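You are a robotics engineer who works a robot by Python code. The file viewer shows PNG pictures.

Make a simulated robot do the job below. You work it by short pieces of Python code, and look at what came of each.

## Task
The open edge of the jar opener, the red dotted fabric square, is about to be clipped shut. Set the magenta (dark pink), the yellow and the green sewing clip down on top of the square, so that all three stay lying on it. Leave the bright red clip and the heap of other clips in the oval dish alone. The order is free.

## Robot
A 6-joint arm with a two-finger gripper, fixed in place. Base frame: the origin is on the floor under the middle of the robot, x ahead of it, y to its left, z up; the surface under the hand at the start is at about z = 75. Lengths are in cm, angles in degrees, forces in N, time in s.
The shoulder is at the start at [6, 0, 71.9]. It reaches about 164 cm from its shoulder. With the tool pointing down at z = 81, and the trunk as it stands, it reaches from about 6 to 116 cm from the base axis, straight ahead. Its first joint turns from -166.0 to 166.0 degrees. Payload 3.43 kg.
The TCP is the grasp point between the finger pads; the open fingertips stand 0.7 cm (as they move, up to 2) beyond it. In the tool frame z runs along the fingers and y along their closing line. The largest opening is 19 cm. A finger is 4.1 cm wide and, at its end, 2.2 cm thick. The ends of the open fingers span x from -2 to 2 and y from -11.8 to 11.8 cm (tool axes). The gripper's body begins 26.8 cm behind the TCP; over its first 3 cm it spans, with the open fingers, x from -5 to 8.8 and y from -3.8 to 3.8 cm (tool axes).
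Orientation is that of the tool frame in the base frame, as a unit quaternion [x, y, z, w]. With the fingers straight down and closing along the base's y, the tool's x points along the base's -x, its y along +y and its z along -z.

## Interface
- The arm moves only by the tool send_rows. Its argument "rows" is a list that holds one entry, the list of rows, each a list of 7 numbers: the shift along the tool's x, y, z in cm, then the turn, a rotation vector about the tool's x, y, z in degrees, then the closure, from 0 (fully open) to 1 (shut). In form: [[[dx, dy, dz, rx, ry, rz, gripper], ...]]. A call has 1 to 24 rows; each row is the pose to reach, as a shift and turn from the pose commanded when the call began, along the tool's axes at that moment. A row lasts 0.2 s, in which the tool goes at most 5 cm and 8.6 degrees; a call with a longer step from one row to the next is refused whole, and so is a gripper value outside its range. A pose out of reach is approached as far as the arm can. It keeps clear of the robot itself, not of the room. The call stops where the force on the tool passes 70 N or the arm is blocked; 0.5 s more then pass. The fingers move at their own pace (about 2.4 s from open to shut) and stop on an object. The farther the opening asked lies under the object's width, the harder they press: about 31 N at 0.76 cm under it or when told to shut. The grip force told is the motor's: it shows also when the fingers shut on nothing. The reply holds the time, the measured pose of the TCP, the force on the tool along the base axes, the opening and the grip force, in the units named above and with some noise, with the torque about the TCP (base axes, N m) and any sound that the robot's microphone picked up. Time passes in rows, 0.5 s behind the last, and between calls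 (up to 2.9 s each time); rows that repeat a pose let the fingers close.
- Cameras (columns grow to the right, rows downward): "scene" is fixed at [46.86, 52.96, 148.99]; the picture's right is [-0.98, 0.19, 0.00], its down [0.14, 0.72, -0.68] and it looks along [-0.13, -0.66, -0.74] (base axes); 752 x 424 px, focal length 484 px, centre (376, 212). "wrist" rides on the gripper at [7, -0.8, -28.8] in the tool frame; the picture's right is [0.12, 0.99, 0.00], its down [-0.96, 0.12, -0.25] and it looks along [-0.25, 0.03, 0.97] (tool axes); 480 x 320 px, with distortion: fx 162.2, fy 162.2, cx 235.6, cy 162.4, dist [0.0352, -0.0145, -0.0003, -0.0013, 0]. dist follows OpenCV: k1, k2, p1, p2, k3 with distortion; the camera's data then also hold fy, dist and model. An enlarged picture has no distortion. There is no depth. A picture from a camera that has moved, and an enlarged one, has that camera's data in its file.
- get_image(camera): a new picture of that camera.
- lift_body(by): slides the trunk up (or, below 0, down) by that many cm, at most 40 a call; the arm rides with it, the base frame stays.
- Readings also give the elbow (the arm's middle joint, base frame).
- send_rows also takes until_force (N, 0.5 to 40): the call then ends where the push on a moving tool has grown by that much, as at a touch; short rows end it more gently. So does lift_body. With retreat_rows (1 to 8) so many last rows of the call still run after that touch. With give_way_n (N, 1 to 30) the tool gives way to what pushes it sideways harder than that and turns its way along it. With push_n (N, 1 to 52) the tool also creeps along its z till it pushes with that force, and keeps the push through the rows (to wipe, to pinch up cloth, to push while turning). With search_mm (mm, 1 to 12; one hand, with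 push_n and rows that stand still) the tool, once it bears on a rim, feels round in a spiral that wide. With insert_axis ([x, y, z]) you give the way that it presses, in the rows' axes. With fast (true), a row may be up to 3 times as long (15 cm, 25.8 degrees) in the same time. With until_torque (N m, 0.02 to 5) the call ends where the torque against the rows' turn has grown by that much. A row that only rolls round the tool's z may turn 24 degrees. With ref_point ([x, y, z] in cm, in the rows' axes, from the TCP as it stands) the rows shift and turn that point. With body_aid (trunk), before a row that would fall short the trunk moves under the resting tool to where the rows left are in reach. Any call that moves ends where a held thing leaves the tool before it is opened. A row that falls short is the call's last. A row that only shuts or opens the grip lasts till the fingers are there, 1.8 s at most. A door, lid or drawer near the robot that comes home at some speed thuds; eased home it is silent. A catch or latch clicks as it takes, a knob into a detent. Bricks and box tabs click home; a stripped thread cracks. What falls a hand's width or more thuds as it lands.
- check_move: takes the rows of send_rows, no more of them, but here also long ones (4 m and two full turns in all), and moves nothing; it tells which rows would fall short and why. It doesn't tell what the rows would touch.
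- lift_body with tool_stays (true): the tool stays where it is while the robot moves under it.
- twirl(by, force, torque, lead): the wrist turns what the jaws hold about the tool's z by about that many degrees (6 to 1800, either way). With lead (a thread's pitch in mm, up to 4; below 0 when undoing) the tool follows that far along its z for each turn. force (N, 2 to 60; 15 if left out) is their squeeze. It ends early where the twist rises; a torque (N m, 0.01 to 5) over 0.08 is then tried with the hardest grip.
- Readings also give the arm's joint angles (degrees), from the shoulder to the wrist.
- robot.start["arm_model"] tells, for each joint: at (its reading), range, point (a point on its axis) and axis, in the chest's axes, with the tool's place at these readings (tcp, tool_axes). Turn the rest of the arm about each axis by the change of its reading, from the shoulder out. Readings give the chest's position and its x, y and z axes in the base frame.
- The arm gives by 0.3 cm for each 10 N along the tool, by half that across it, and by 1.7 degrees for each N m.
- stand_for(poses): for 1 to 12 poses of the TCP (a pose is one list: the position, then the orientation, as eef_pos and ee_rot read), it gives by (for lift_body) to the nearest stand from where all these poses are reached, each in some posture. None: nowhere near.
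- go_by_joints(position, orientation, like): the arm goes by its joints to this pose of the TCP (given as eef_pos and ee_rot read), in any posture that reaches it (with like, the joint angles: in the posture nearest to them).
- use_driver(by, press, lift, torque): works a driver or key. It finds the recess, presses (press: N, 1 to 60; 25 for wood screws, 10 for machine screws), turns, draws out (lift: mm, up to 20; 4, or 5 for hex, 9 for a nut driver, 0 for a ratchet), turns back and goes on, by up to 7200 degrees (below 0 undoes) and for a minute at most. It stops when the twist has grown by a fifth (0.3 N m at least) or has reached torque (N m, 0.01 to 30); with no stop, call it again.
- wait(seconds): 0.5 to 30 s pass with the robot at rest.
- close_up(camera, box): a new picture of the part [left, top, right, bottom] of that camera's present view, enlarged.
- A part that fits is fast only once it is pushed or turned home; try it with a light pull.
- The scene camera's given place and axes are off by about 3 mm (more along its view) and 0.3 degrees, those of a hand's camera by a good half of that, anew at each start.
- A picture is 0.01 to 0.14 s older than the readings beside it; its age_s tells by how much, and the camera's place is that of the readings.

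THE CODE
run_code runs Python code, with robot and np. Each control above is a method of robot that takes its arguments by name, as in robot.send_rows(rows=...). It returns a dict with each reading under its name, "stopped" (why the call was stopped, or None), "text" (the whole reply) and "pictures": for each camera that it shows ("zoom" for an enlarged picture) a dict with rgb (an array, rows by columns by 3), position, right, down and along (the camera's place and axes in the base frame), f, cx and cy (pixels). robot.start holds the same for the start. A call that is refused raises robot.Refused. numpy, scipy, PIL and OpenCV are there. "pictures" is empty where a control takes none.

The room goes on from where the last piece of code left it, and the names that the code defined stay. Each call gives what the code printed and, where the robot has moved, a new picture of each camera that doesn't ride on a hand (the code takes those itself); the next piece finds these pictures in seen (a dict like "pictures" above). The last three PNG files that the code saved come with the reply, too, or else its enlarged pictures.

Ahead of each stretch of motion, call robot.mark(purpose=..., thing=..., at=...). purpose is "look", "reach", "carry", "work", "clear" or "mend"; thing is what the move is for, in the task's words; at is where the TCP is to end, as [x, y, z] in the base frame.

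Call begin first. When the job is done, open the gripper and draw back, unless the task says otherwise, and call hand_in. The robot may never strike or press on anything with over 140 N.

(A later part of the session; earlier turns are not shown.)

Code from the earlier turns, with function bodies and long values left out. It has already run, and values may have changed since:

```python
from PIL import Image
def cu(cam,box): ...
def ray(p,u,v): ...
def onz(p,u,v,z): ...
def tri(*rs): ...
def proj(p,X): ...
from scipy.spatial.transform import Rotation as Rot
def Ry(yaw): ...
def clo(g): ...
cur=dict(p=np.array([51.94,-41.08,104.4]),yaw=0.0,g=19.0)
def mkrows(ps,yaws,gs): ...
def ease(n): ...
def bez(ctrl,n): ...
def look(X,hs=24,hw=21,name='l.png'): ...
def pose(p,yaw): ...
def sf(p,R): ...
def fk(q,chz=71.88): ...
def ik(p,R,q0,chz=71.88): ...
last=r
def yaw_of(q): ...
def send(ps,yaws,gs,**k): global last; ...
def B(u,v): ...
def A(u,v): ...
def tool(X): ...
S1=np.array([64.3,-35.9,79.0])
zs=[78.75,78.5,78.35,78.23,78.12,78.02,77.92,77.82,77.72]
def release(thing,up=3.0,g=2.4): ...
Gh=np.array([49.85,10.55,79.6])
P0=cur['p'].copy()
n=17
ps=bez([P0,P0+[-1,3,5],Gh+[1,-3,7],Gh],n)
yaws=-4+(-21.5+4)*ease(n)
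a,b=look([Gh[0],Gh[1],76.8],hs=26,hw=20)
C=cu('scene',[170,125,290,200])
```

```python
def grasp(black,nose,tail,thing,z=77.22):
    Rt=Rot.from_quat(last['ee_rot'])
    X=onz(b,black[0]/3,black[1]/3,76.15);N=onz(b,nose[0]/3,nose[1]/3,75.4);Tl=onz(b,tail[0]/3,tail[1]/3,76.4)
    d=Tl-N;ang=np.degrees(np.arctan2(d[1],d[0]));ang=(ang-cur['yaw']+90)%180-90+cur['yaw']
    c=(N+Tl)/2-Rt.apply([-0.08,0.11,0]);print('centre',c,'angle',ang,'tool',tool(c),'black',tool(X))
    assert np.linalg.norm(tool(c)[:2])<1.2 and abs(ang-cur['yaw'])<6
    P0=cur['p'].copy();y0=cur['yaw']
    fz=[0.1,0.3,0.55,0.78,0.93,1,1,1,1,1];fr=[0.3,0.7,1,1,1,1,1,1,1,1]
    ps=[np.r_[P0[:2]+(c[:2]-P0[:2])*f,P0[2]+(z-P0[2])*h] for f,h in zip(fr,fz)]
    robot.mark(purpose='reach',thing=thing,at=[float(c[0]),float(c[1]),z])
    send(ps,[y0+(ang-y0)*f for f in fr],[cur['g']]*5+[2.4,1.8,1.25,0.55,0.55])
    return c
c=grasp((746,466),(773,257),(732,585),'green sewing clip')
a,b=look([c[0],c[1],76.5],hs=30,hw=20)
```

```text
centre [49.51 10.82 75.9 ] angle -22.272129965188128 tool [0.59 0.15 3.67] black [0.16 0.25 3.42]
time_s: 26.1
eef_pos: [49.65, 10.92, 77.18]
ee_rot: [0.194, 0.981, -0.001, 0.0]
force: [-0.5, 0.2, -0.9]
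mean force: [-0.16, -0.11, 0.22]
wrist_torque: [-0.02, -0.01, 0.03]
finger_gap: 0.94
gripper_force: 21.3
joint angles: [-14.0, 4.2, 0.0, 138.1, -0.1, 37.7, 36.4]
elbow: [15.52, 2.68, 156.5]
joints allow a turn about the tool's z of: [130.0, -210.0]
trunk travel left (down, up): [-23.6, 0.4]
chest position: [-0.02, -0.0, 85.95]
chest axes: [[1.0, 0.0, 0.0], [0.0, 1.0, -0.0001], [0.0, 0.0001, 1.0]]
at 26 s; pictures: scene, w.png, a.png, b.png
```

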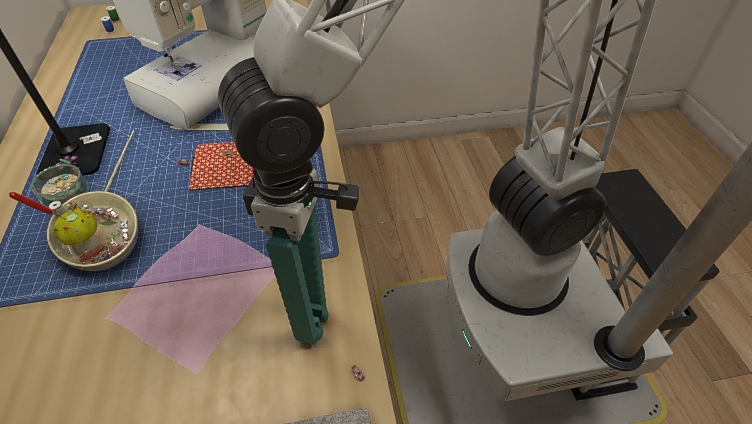

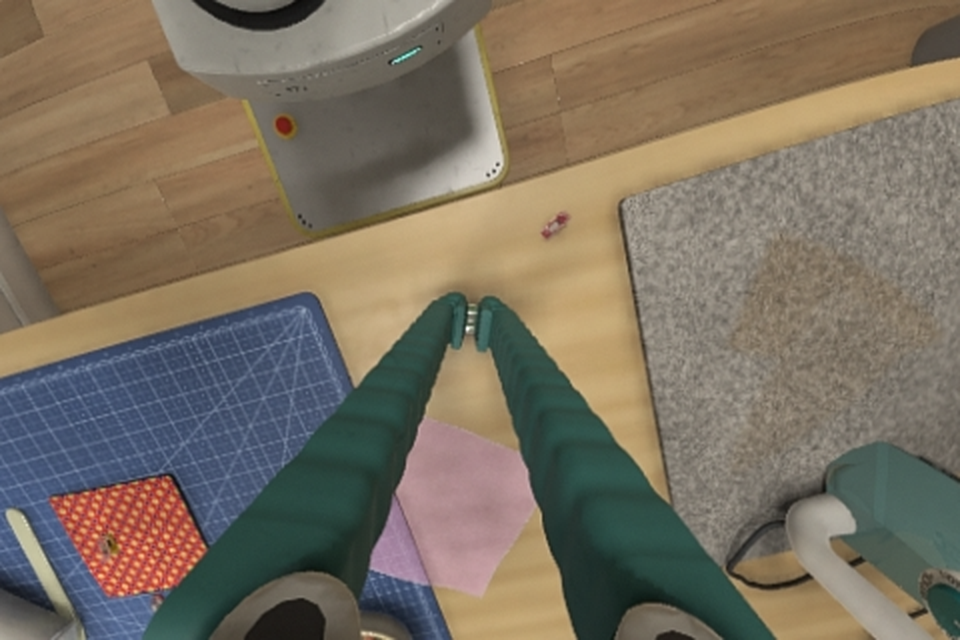

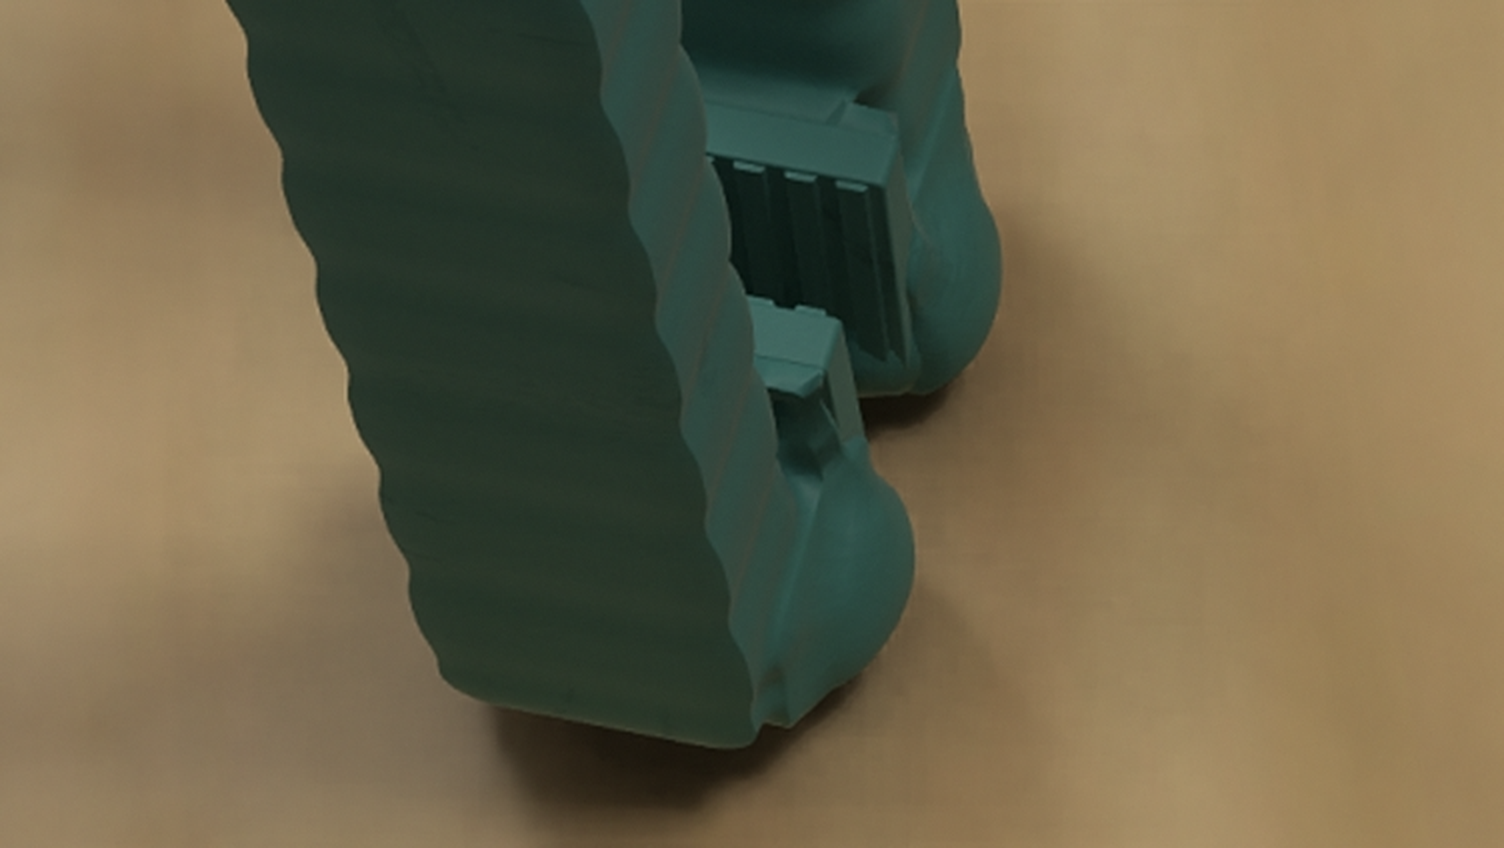

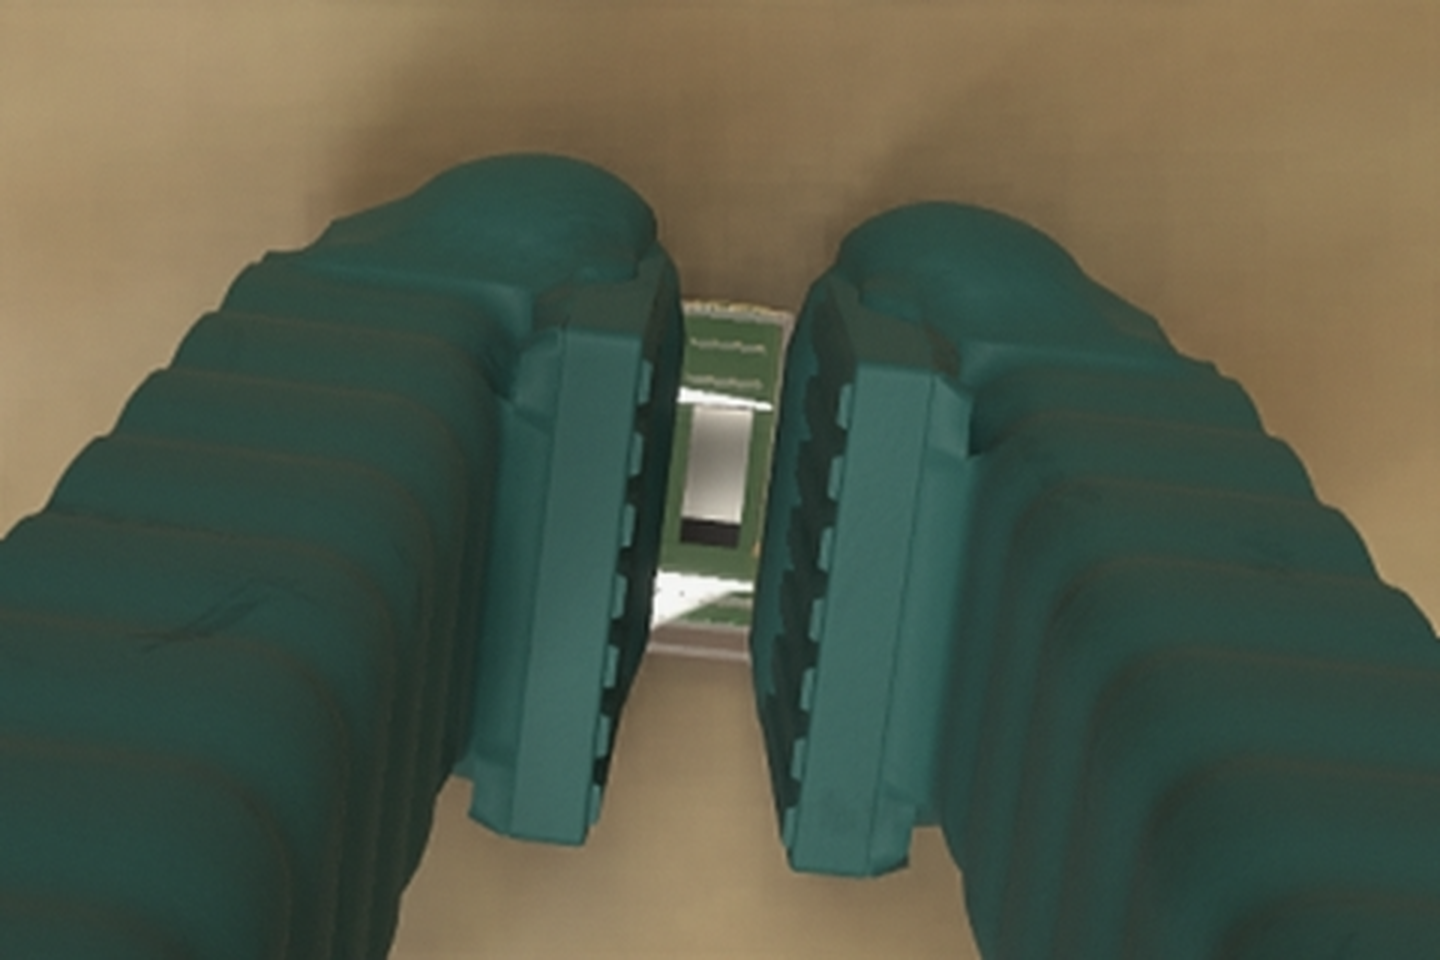

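```python
MW=cu('wrist',[278-24,113-16,278+24,113+16])
S2=np.array([67.2,-30.0,78.3]);P0=cur['p'].copy();n=18
ps=bez([P0,P0+[0,0,9],S2+[-1,2,9],S2],n)
y0=cur['yaw'];yaws=y0+(-4-y0)*np.r_[0,ease(n-2),1]
robot.mark(purpose='carry',thing='green sewing clip',at=[67.2,-30.0,77.7])
r=send(ps,yaws,[0.55]*n)
if not r['stopped'] and r['finger_gap']>0.75:
    zs=[78.1,77.93,77.8,77.7,77.62]
    send([[S2[0],S2[1],z] for z in zs],[-4]*len(zs),[0.55]*len(zs),until_force=1.8)
a,b=look([S2[0],S2[1],76.8],hs=30,hw=30)
Image.fromarray(MW['rgb']).resize((1440,960),Image.LANCZOS).save('mw.png')
```

```text
time_s: 30.1
eef_pos: [67.11, -29.9, 78.24]
ee_rot: [0.036, 0.999, 0.001, 0.0]
force: [0.0, -0.7, 0.3]
wrist_torque: [-0.02, 0.01, 0.0]
finger_gap: 0.94
gripper_force: 21.3
joint angles: [26.2, 19.0, 0.0, 114.3, 0.1, 46.8, -22.0]
elbow: [30.55, -11.99, 151.49]
joints allow a turn about the tool's z of: [190.0, -150.0]
trunk travel left (down, up): [-23.6, 0.4]
chest position: [-0.02, -0.01, 85.95]
chest axes: [[1.0, 0.0, 0.0], [0.0, 1.0, 0.0], [0.0, 0.0, 1.0]]
time_s: 31.8
eef_pos: [67.29, -29.94, 77.7]
ee_rot: [0.037, 0.999, 0.0, 0.0]
force: [0.5, -0.1, -0.3]
wrist_torque: [0.01, -0.02, 0.02]
finger_gap: 0.94
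gripper_force: 21.3
joint angles: [26.1, 19.3, 0.0, 114.5, 0.1, 46.2, -21.9]
elbow: [31.23, -12.25, 151.14]
joints allow a turn about the tool's z of: [190.0, -150.0]
trunk travel left (down, up): [-23.6, 0.4]
chest position: [-0.02, -0.01, 85.95]
chest axes: [[1.0, 0.0, 0.0], [0.0, 1.0, 0.0], [0.0, 0.0, 1.0]]
stopped in row 5: the force on the tool changed by as much as was asked; the commanded pose now lies on the row's line, as far along as the tool got
at 32 s; pictures: scene, a.png, b.png, mw.png
```

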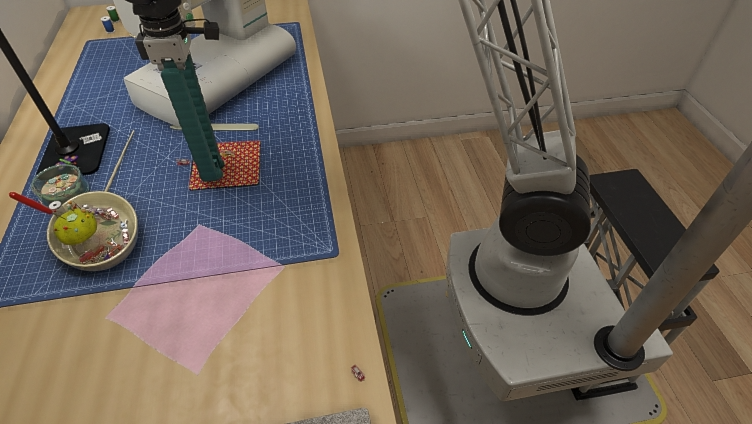

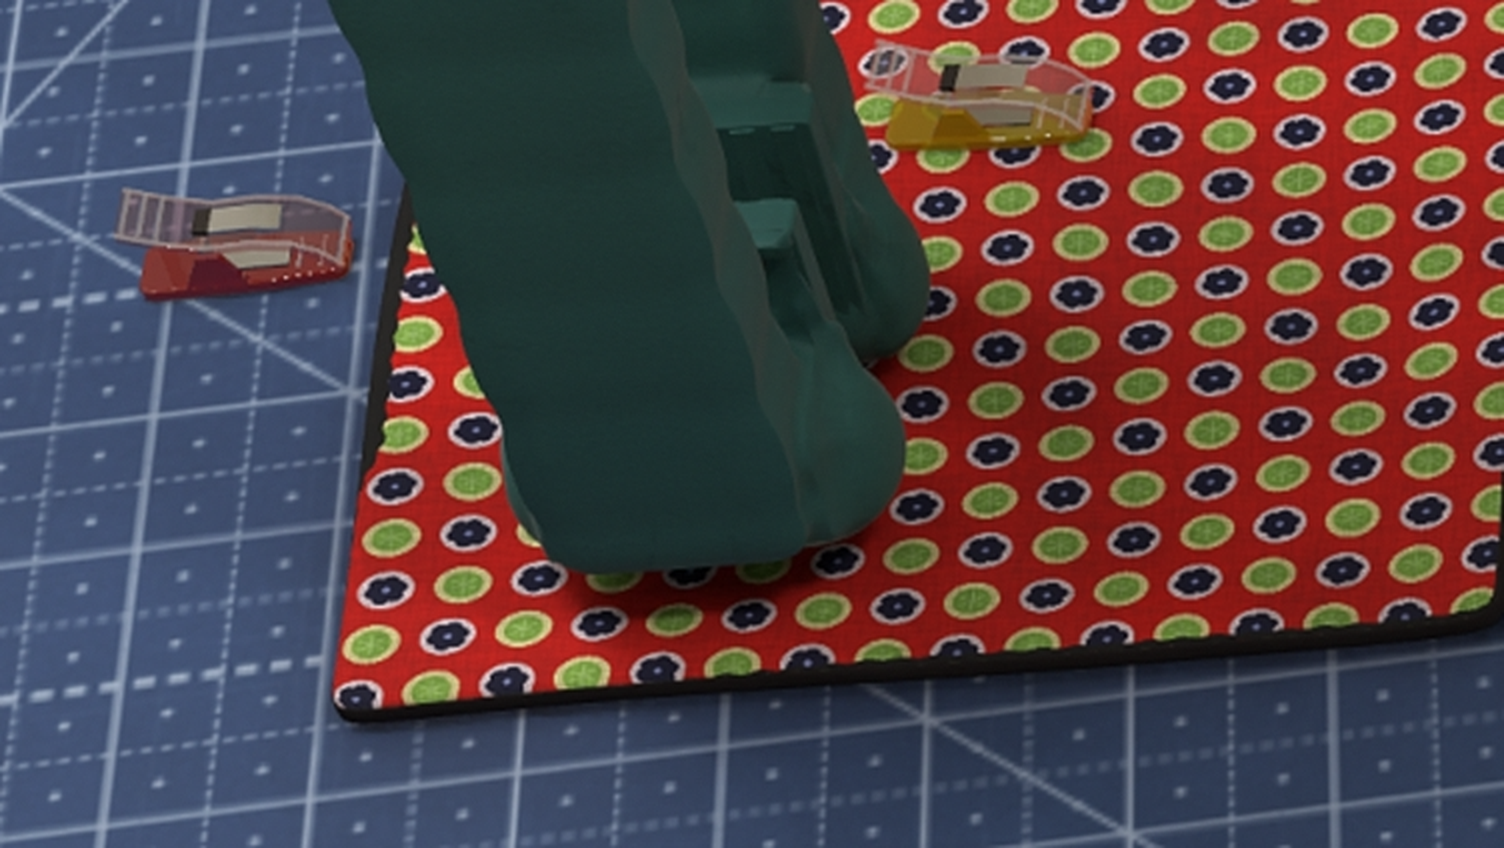

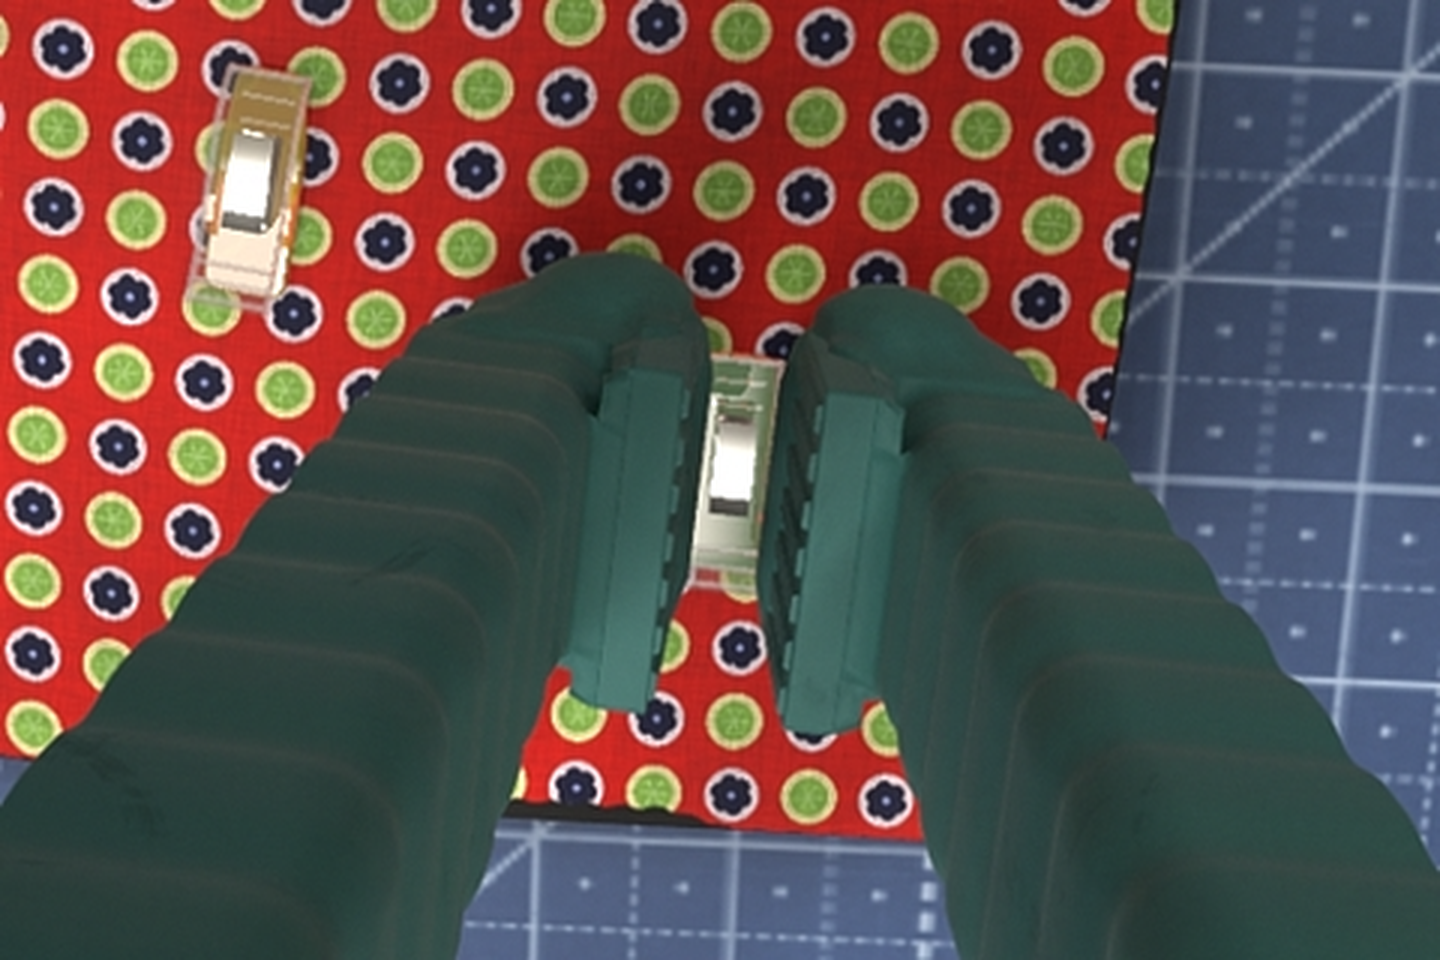

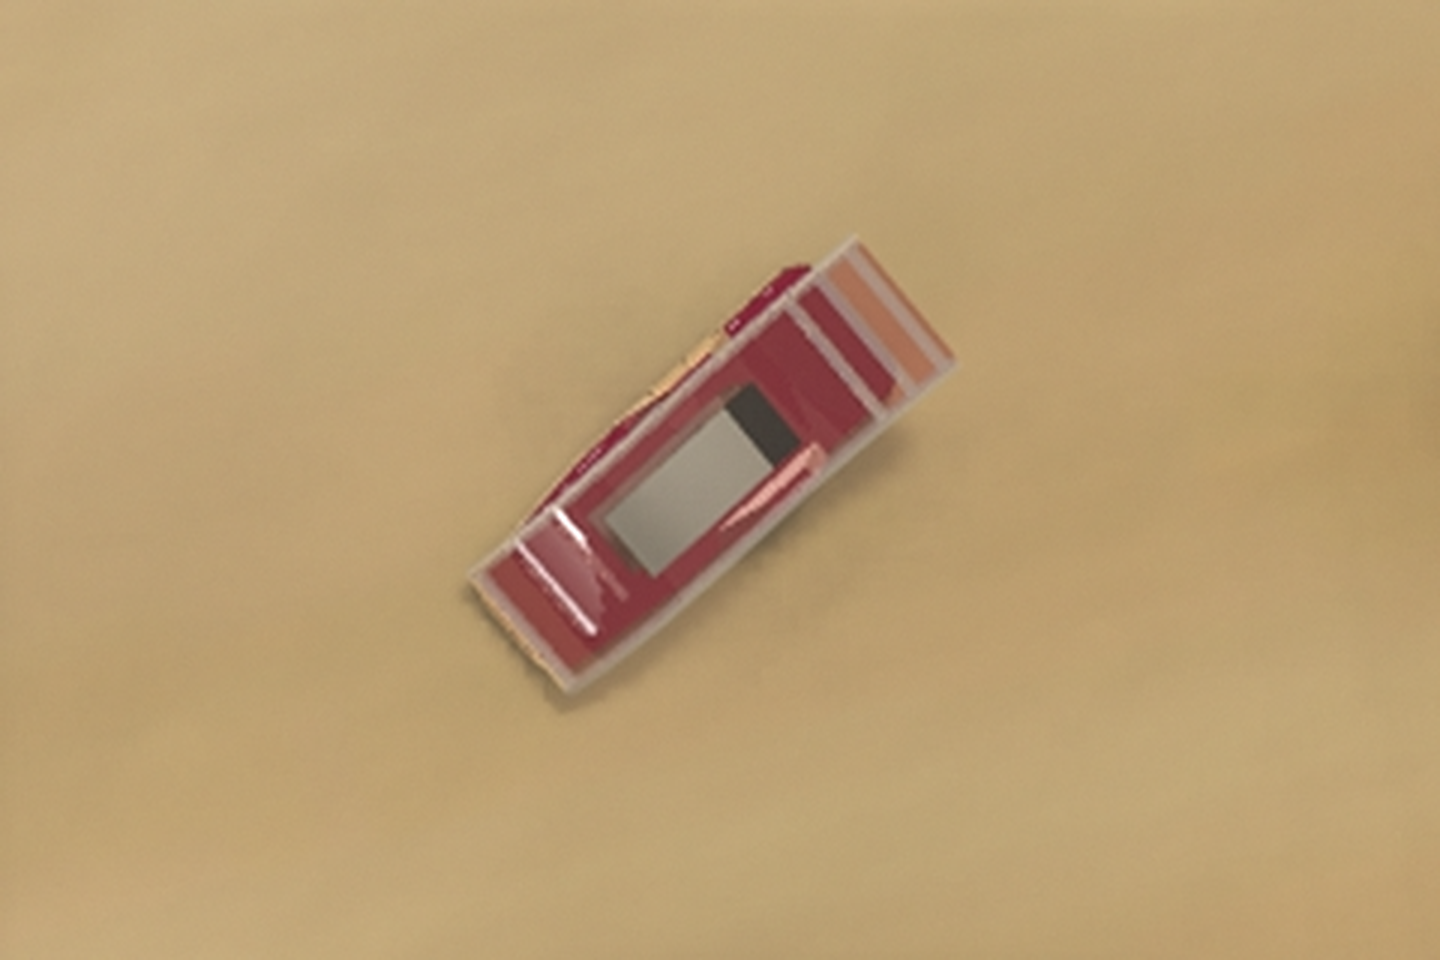

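```python
N=onz(MW,520/3,636/3,75.4);Tl=onz(MW,906/3,298/3,76.4);d=N-Tl
ang=np.degrees(np.arctan2(d[1],d[0]));cm=(N+Tl)/2-Ry(-22.3).apply([-0.08,0.11,0]);print(cm,ang)
assert abs(ang+63)<5 and np.linalg.norm(cm[:2]-[43.5,20.1])<1
cur['yaw']=-4.0
release('green sewing clip')
Mh=np.array([cm[0],cm[1],79.6]);P0=cur['p'].copy();n=19
ps=bez([P0,P0+[-1,3,5],Mh+[1.5,-3,7],Mh],n)
yaws=-4+(ang+4)*ease(n)
robot.mark(purpose='reach',thing='magenta sewing clip',at=[float(cm[0]),float(cm[1]),77.2])
send(ps,yaws,[2.8]*n)
a,b=look([Mh[0],Mh[1],76.8],hs=32,hw=20)
C=cu('scene',[170,125,290,200]);Image.fromarray(C['rgb']).resize((1504,848),Image.LANCZOS).save('sq.png')
```

```text
[43.38 20.11 75.9 ] -61.259602819339435
time_s: 34.3
eef_pos: [67.14, -30.17, 80.62]
ee_rot: [0.037, 0.999, 0.0, 0.0]
force: [-0.4, -0.3, -0.3]
wrist_torque: [0.03, 0.04, -0.04]
finger_gap: 2.38
gripper_force: 0.0
joint angles: [26.2, 17.8, 0.0, 112.9, 0.1, 49.2, -22.0]
elbow: [29.35, -11.61, 151.83]
joints allow a turn about the tool's z of: [190.0, -150.0]
trunk travel left (down, up): [-23.6, 0.4]
chest position: [-0.01, -0.01, 85.95]
chest axes: [[1.0, 0.0, -0.0001], [0.0, 1.0, 0.0001], [0.0001, -0.0001, 1.0]]
time_s: 38.3
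eef_pos: [43.28, 20.12, 79.49]
ee_rot: [0.511, 0.859, -0.001, 0.002]
force: [-0.2, 0.1, -0.2]
wrist_torque: [-0.01, 0.03, 0.0]
finger_gap: 2.78
gripper_force: 0.1
joint angles: [-28.5, 0.4, 0.0, 138.9, -0.4, 40.6, 90.3]
elbow: [10.59, 2.61, 156.82]
joints allow a turn about the tool's z of: [80.0, -260.0]
trunk travel left (down, up): [-23.6, 0.4]
chest position: [-0.01, 0.01, 85.95]
chest axes: [[1.0, 0.0, -0.0001], [0.0, 1.0, -0.0002], [0.0001, 0.0002, 1.0]]
at 38 s; pictures: scene, a.png, b.png, sq.png
```

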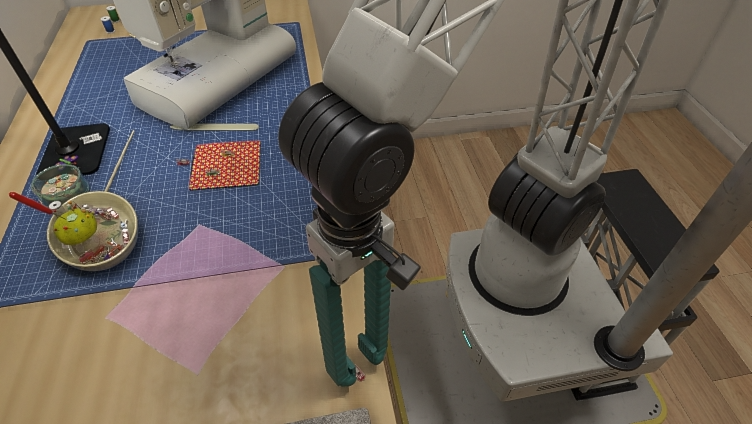

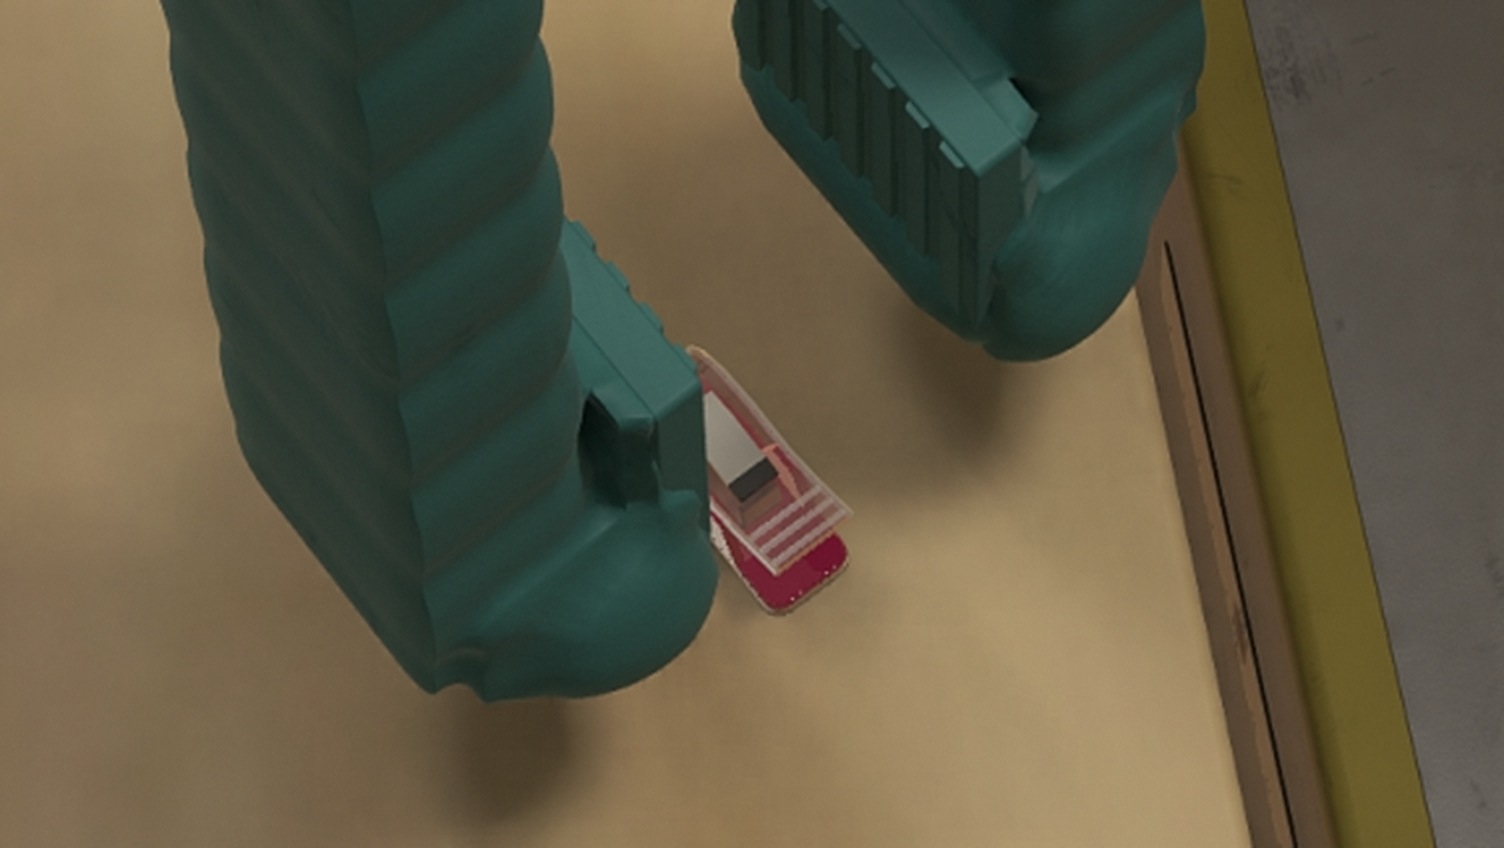

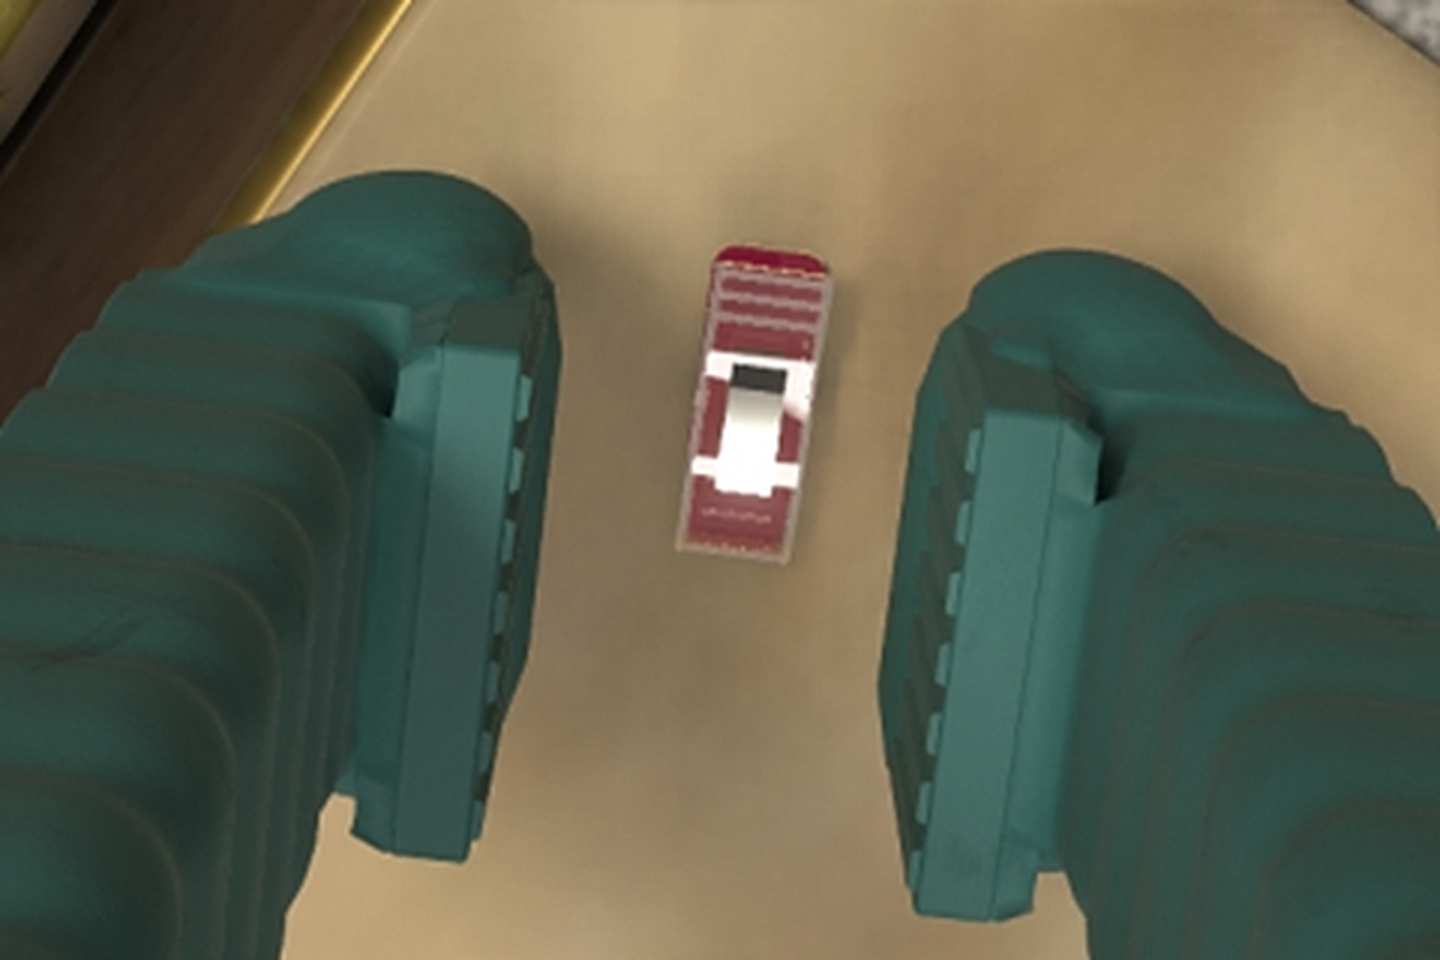

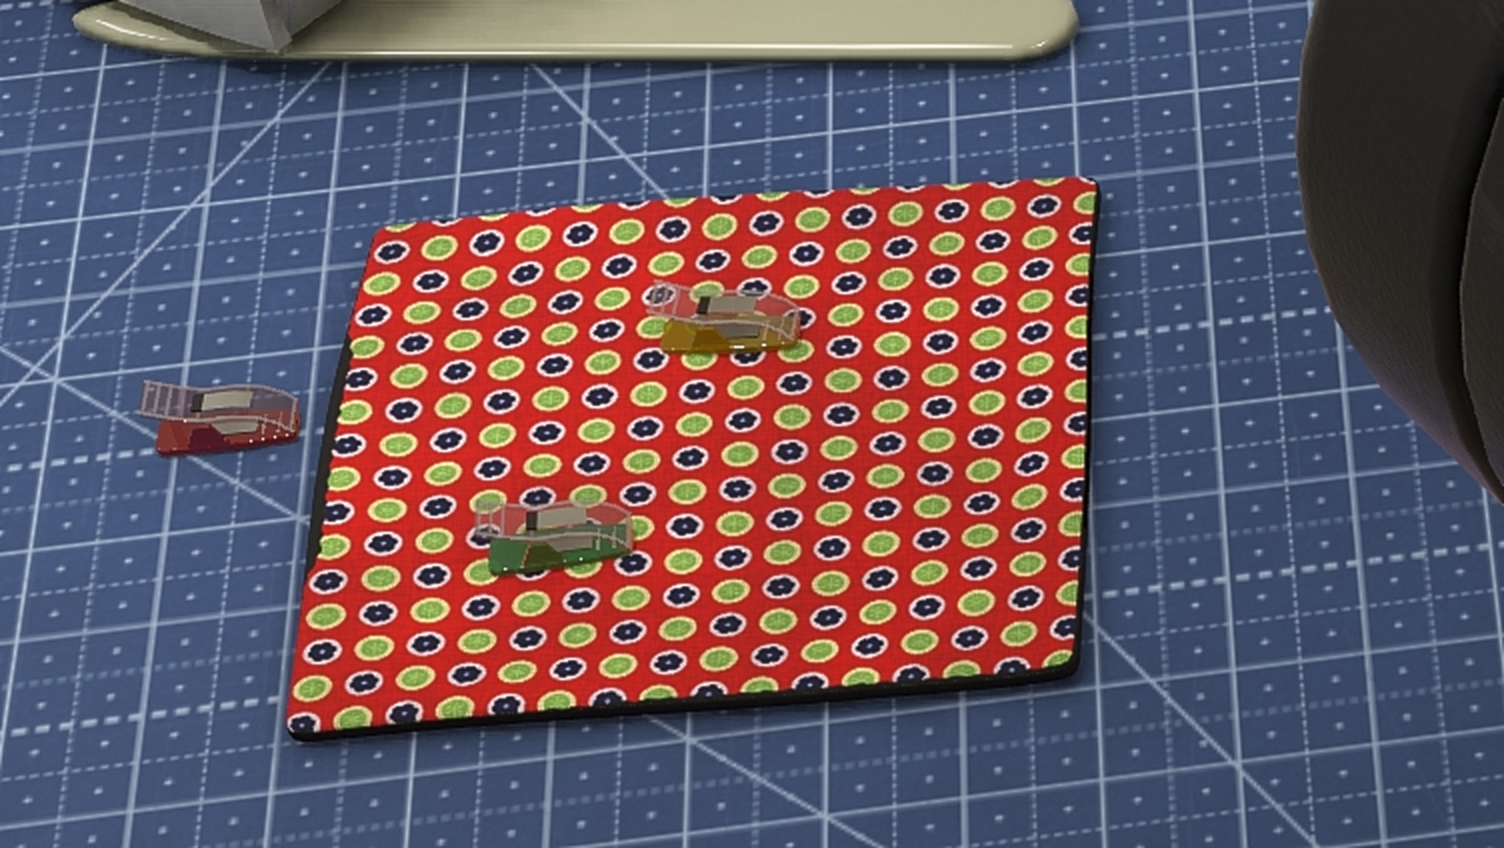

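```python
c=grasp((758,378),(732,557),(772,267),'magenta sewing clip',z=77.25)
a,b=look([c[0],c[1],76.5],hs=32,hw=20)
```

```text
centre [43.26 20.56 75.9 ] angle -61.31847474520346 tool [0.41 0.19 3.59] black [0.71 0.31 3.34]
time_s: 41.3
eef_pos: [43.3, 20.59, 77.28]
ee_rot: [0.51, 0.86, 0.0, 0.002]
force: [0.6, -0.2, 0.0]
mean force: [0.06, 0.2, 0.22]
wrist_torque: [0.01, 0.01, 0.01]
finger_gap: 0.9
gripper_force: 8.2
joint angles: [-29.1, 2.3, 0.0, 140.3, -0.3, 37.3, 90.7]
elbow: [12.6, 3.85, 156.66]
joints allow a turn about the tool's z of: [80.0, -260.0]
trunk travel left (down, up): [-23.6, 0.4]
chest position: [-0.02, -0.0, 85.95]
chest axes: [[1.0, 0.0, 0.0], [0.0, 1.0, -0.0001], [0.0, 0.0001, 1.0]]
at 41 s; pictures: scene, w.png, a.png, b.png
```

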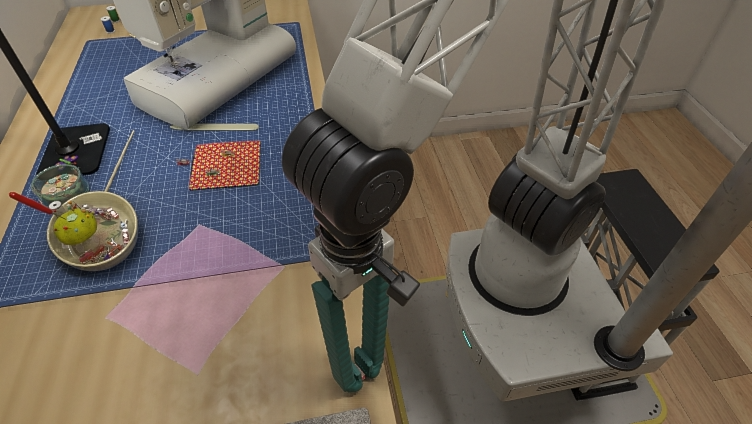

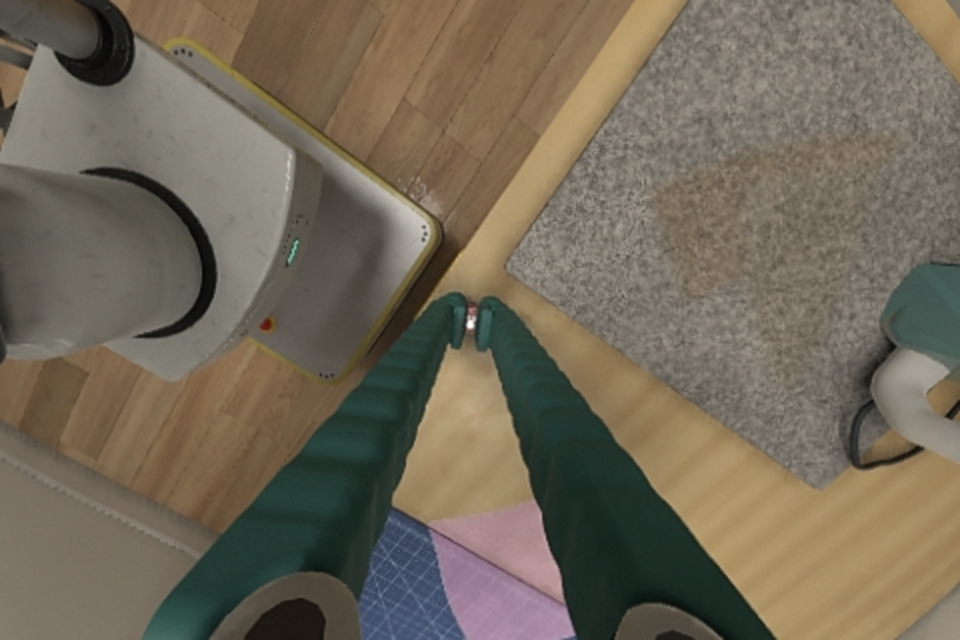

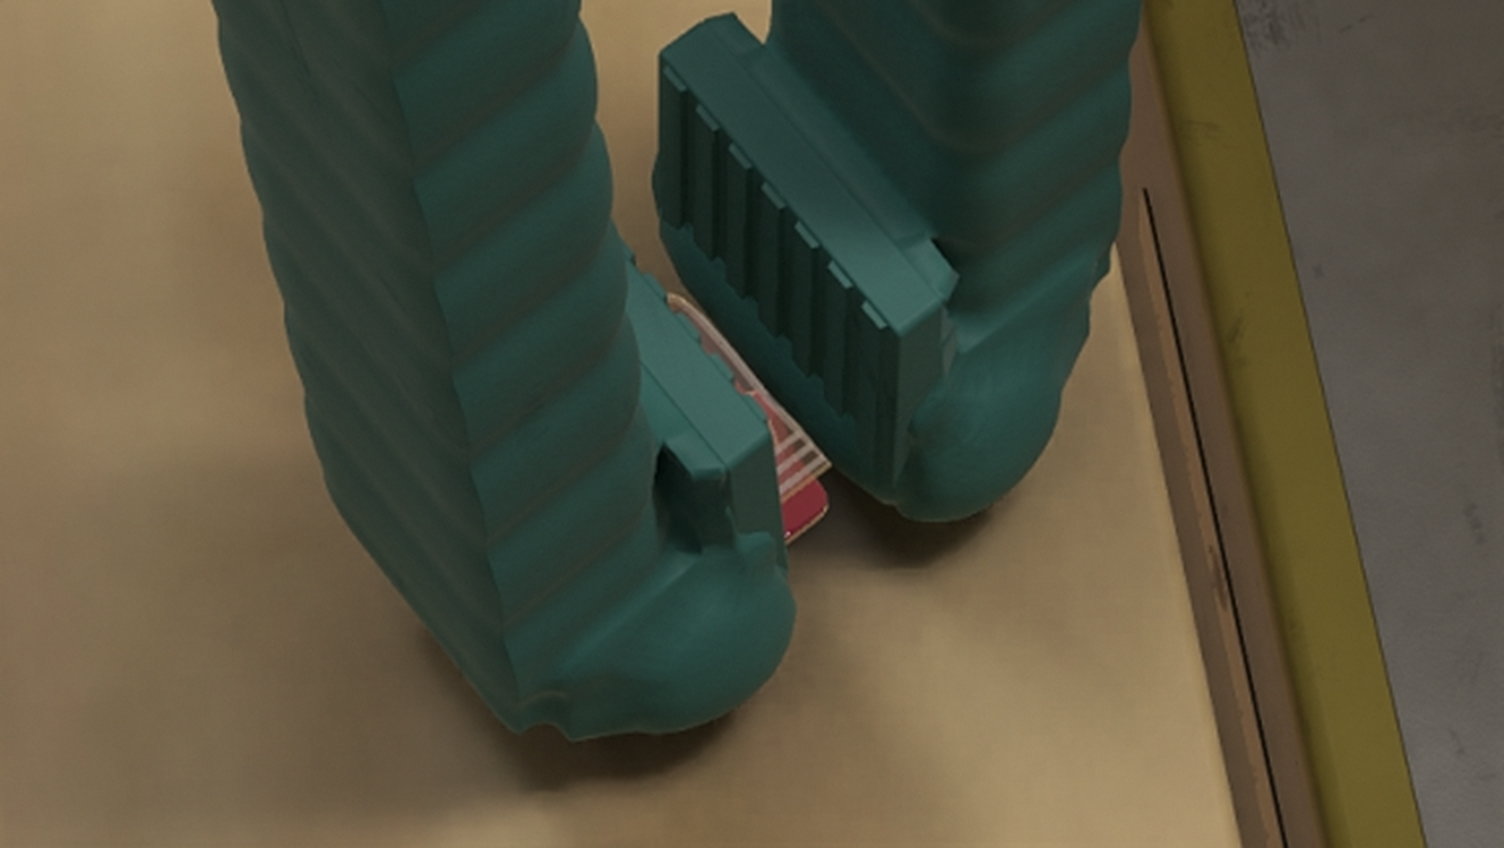

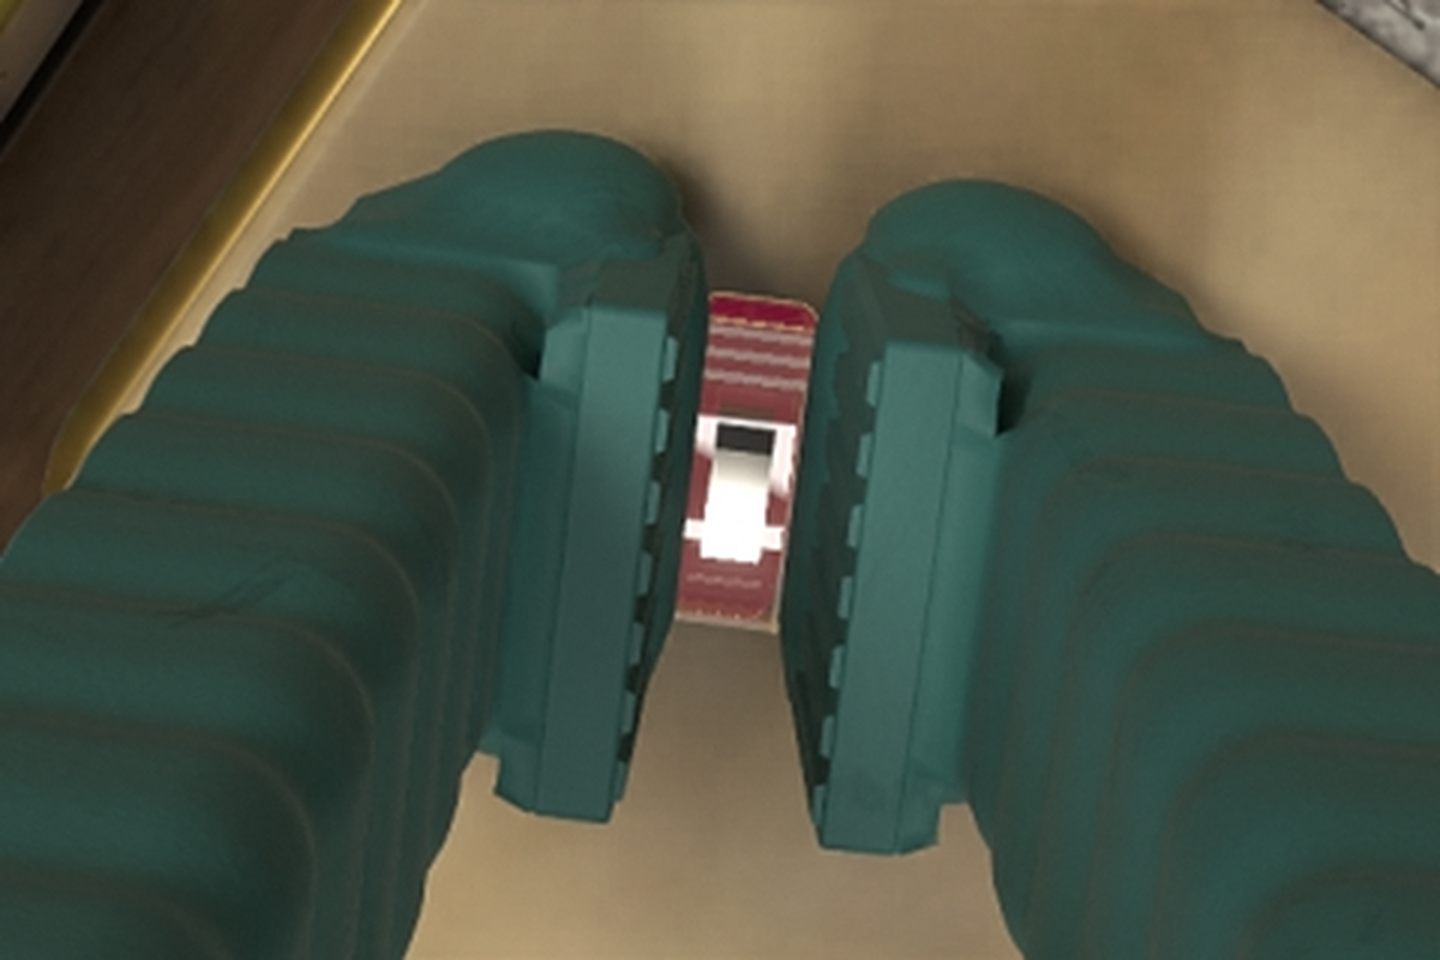

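```python
S3=np.array([61.8,-29.7,78.4]);P0=cur['p'].copy();n=21
ps=bez([P0,P0+[0,0,8],S3+[-1,2,9],S3],n)
y0=cur['yaw'];yaws=y0+(-4-y0)*np.r_[0,ease(n-2),1]
robot.mark(purpose='carry',thing='magenta sewing clip',at=[61.8,-29.7,77.8])
r=send(ps,yaws,[0.55]*n)
if not r['stopped'] and r['finger_gap']>0.75:
    zs=[78.2,78.03,77.9,77.8,77.72]
    send([[S3[0],S3[1],z] for z in zs],[-4]*len(zs),[0.55]*len(zs),until_force=1.8)
a,b=look([S3[0],S3[1],76.8],hs=30,hw=30)
```

```text
time_s: 45.9
eef_pos: [61.6, -29.81, 78.3]
ee_rot: [0.036, 0.999, 0.001, 0.003]
force: [-0.6, -0.7, -0.3]
wrist_torque: [0.01, 0.01, 0.01]
finger_gap: 0.9
gripper_force: 8.5
joint angles: [28.3, 15.6, 0.0, 119.7, 0.2, 44.6, -24.5]
elbow: [26.77, -11.23, 152.71]
joints allow a turn about the tool's z of: [190.0, -140.0]
trunk travel left (down, up): [-23.6, 0.4]
chest position: [-0.02, -0.01, 85.95]
chest axes: [[1.0, 0.0, -0.0001], [0.0, 1.0, 0.0], [0.0001, 0.0, 1.0]]
time_s: 47.7
eef_pos: [61.53, -29.74, 77.72]
ee_rot: [0.036, 0.999, 0.0, 0.003]
force: [0.2, -0.4, 0.3]
wrist_torque: [-0.01, -0.02, 0.0]
finger_gap: 0.9
gripper_force: 8.6
joint angles: [28.2, 15.9, 0.0, 120.1, 0.1, 43.8, -24.3]
elbow: [27.03, -11.29, 152.93]
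joints allow a turn about the tool's z of: [190.0, -140.0]
trunk travel left (down, up): [-23.6, 0.4]
chest position: [-0.02, -0.01, 85.95]
chest axes: [[1.0, 0.0, -0.0001], [0.0, 1.0, 0.0001], [0.0001, -0.0001, 1.0]]
stopped in row 5: the force on the tool changed by as much as was asked; the commanded pose now lies on the row's line, as far along as the tool got
at 48 s; pictures: scene, w.png, a.png, b.png
```

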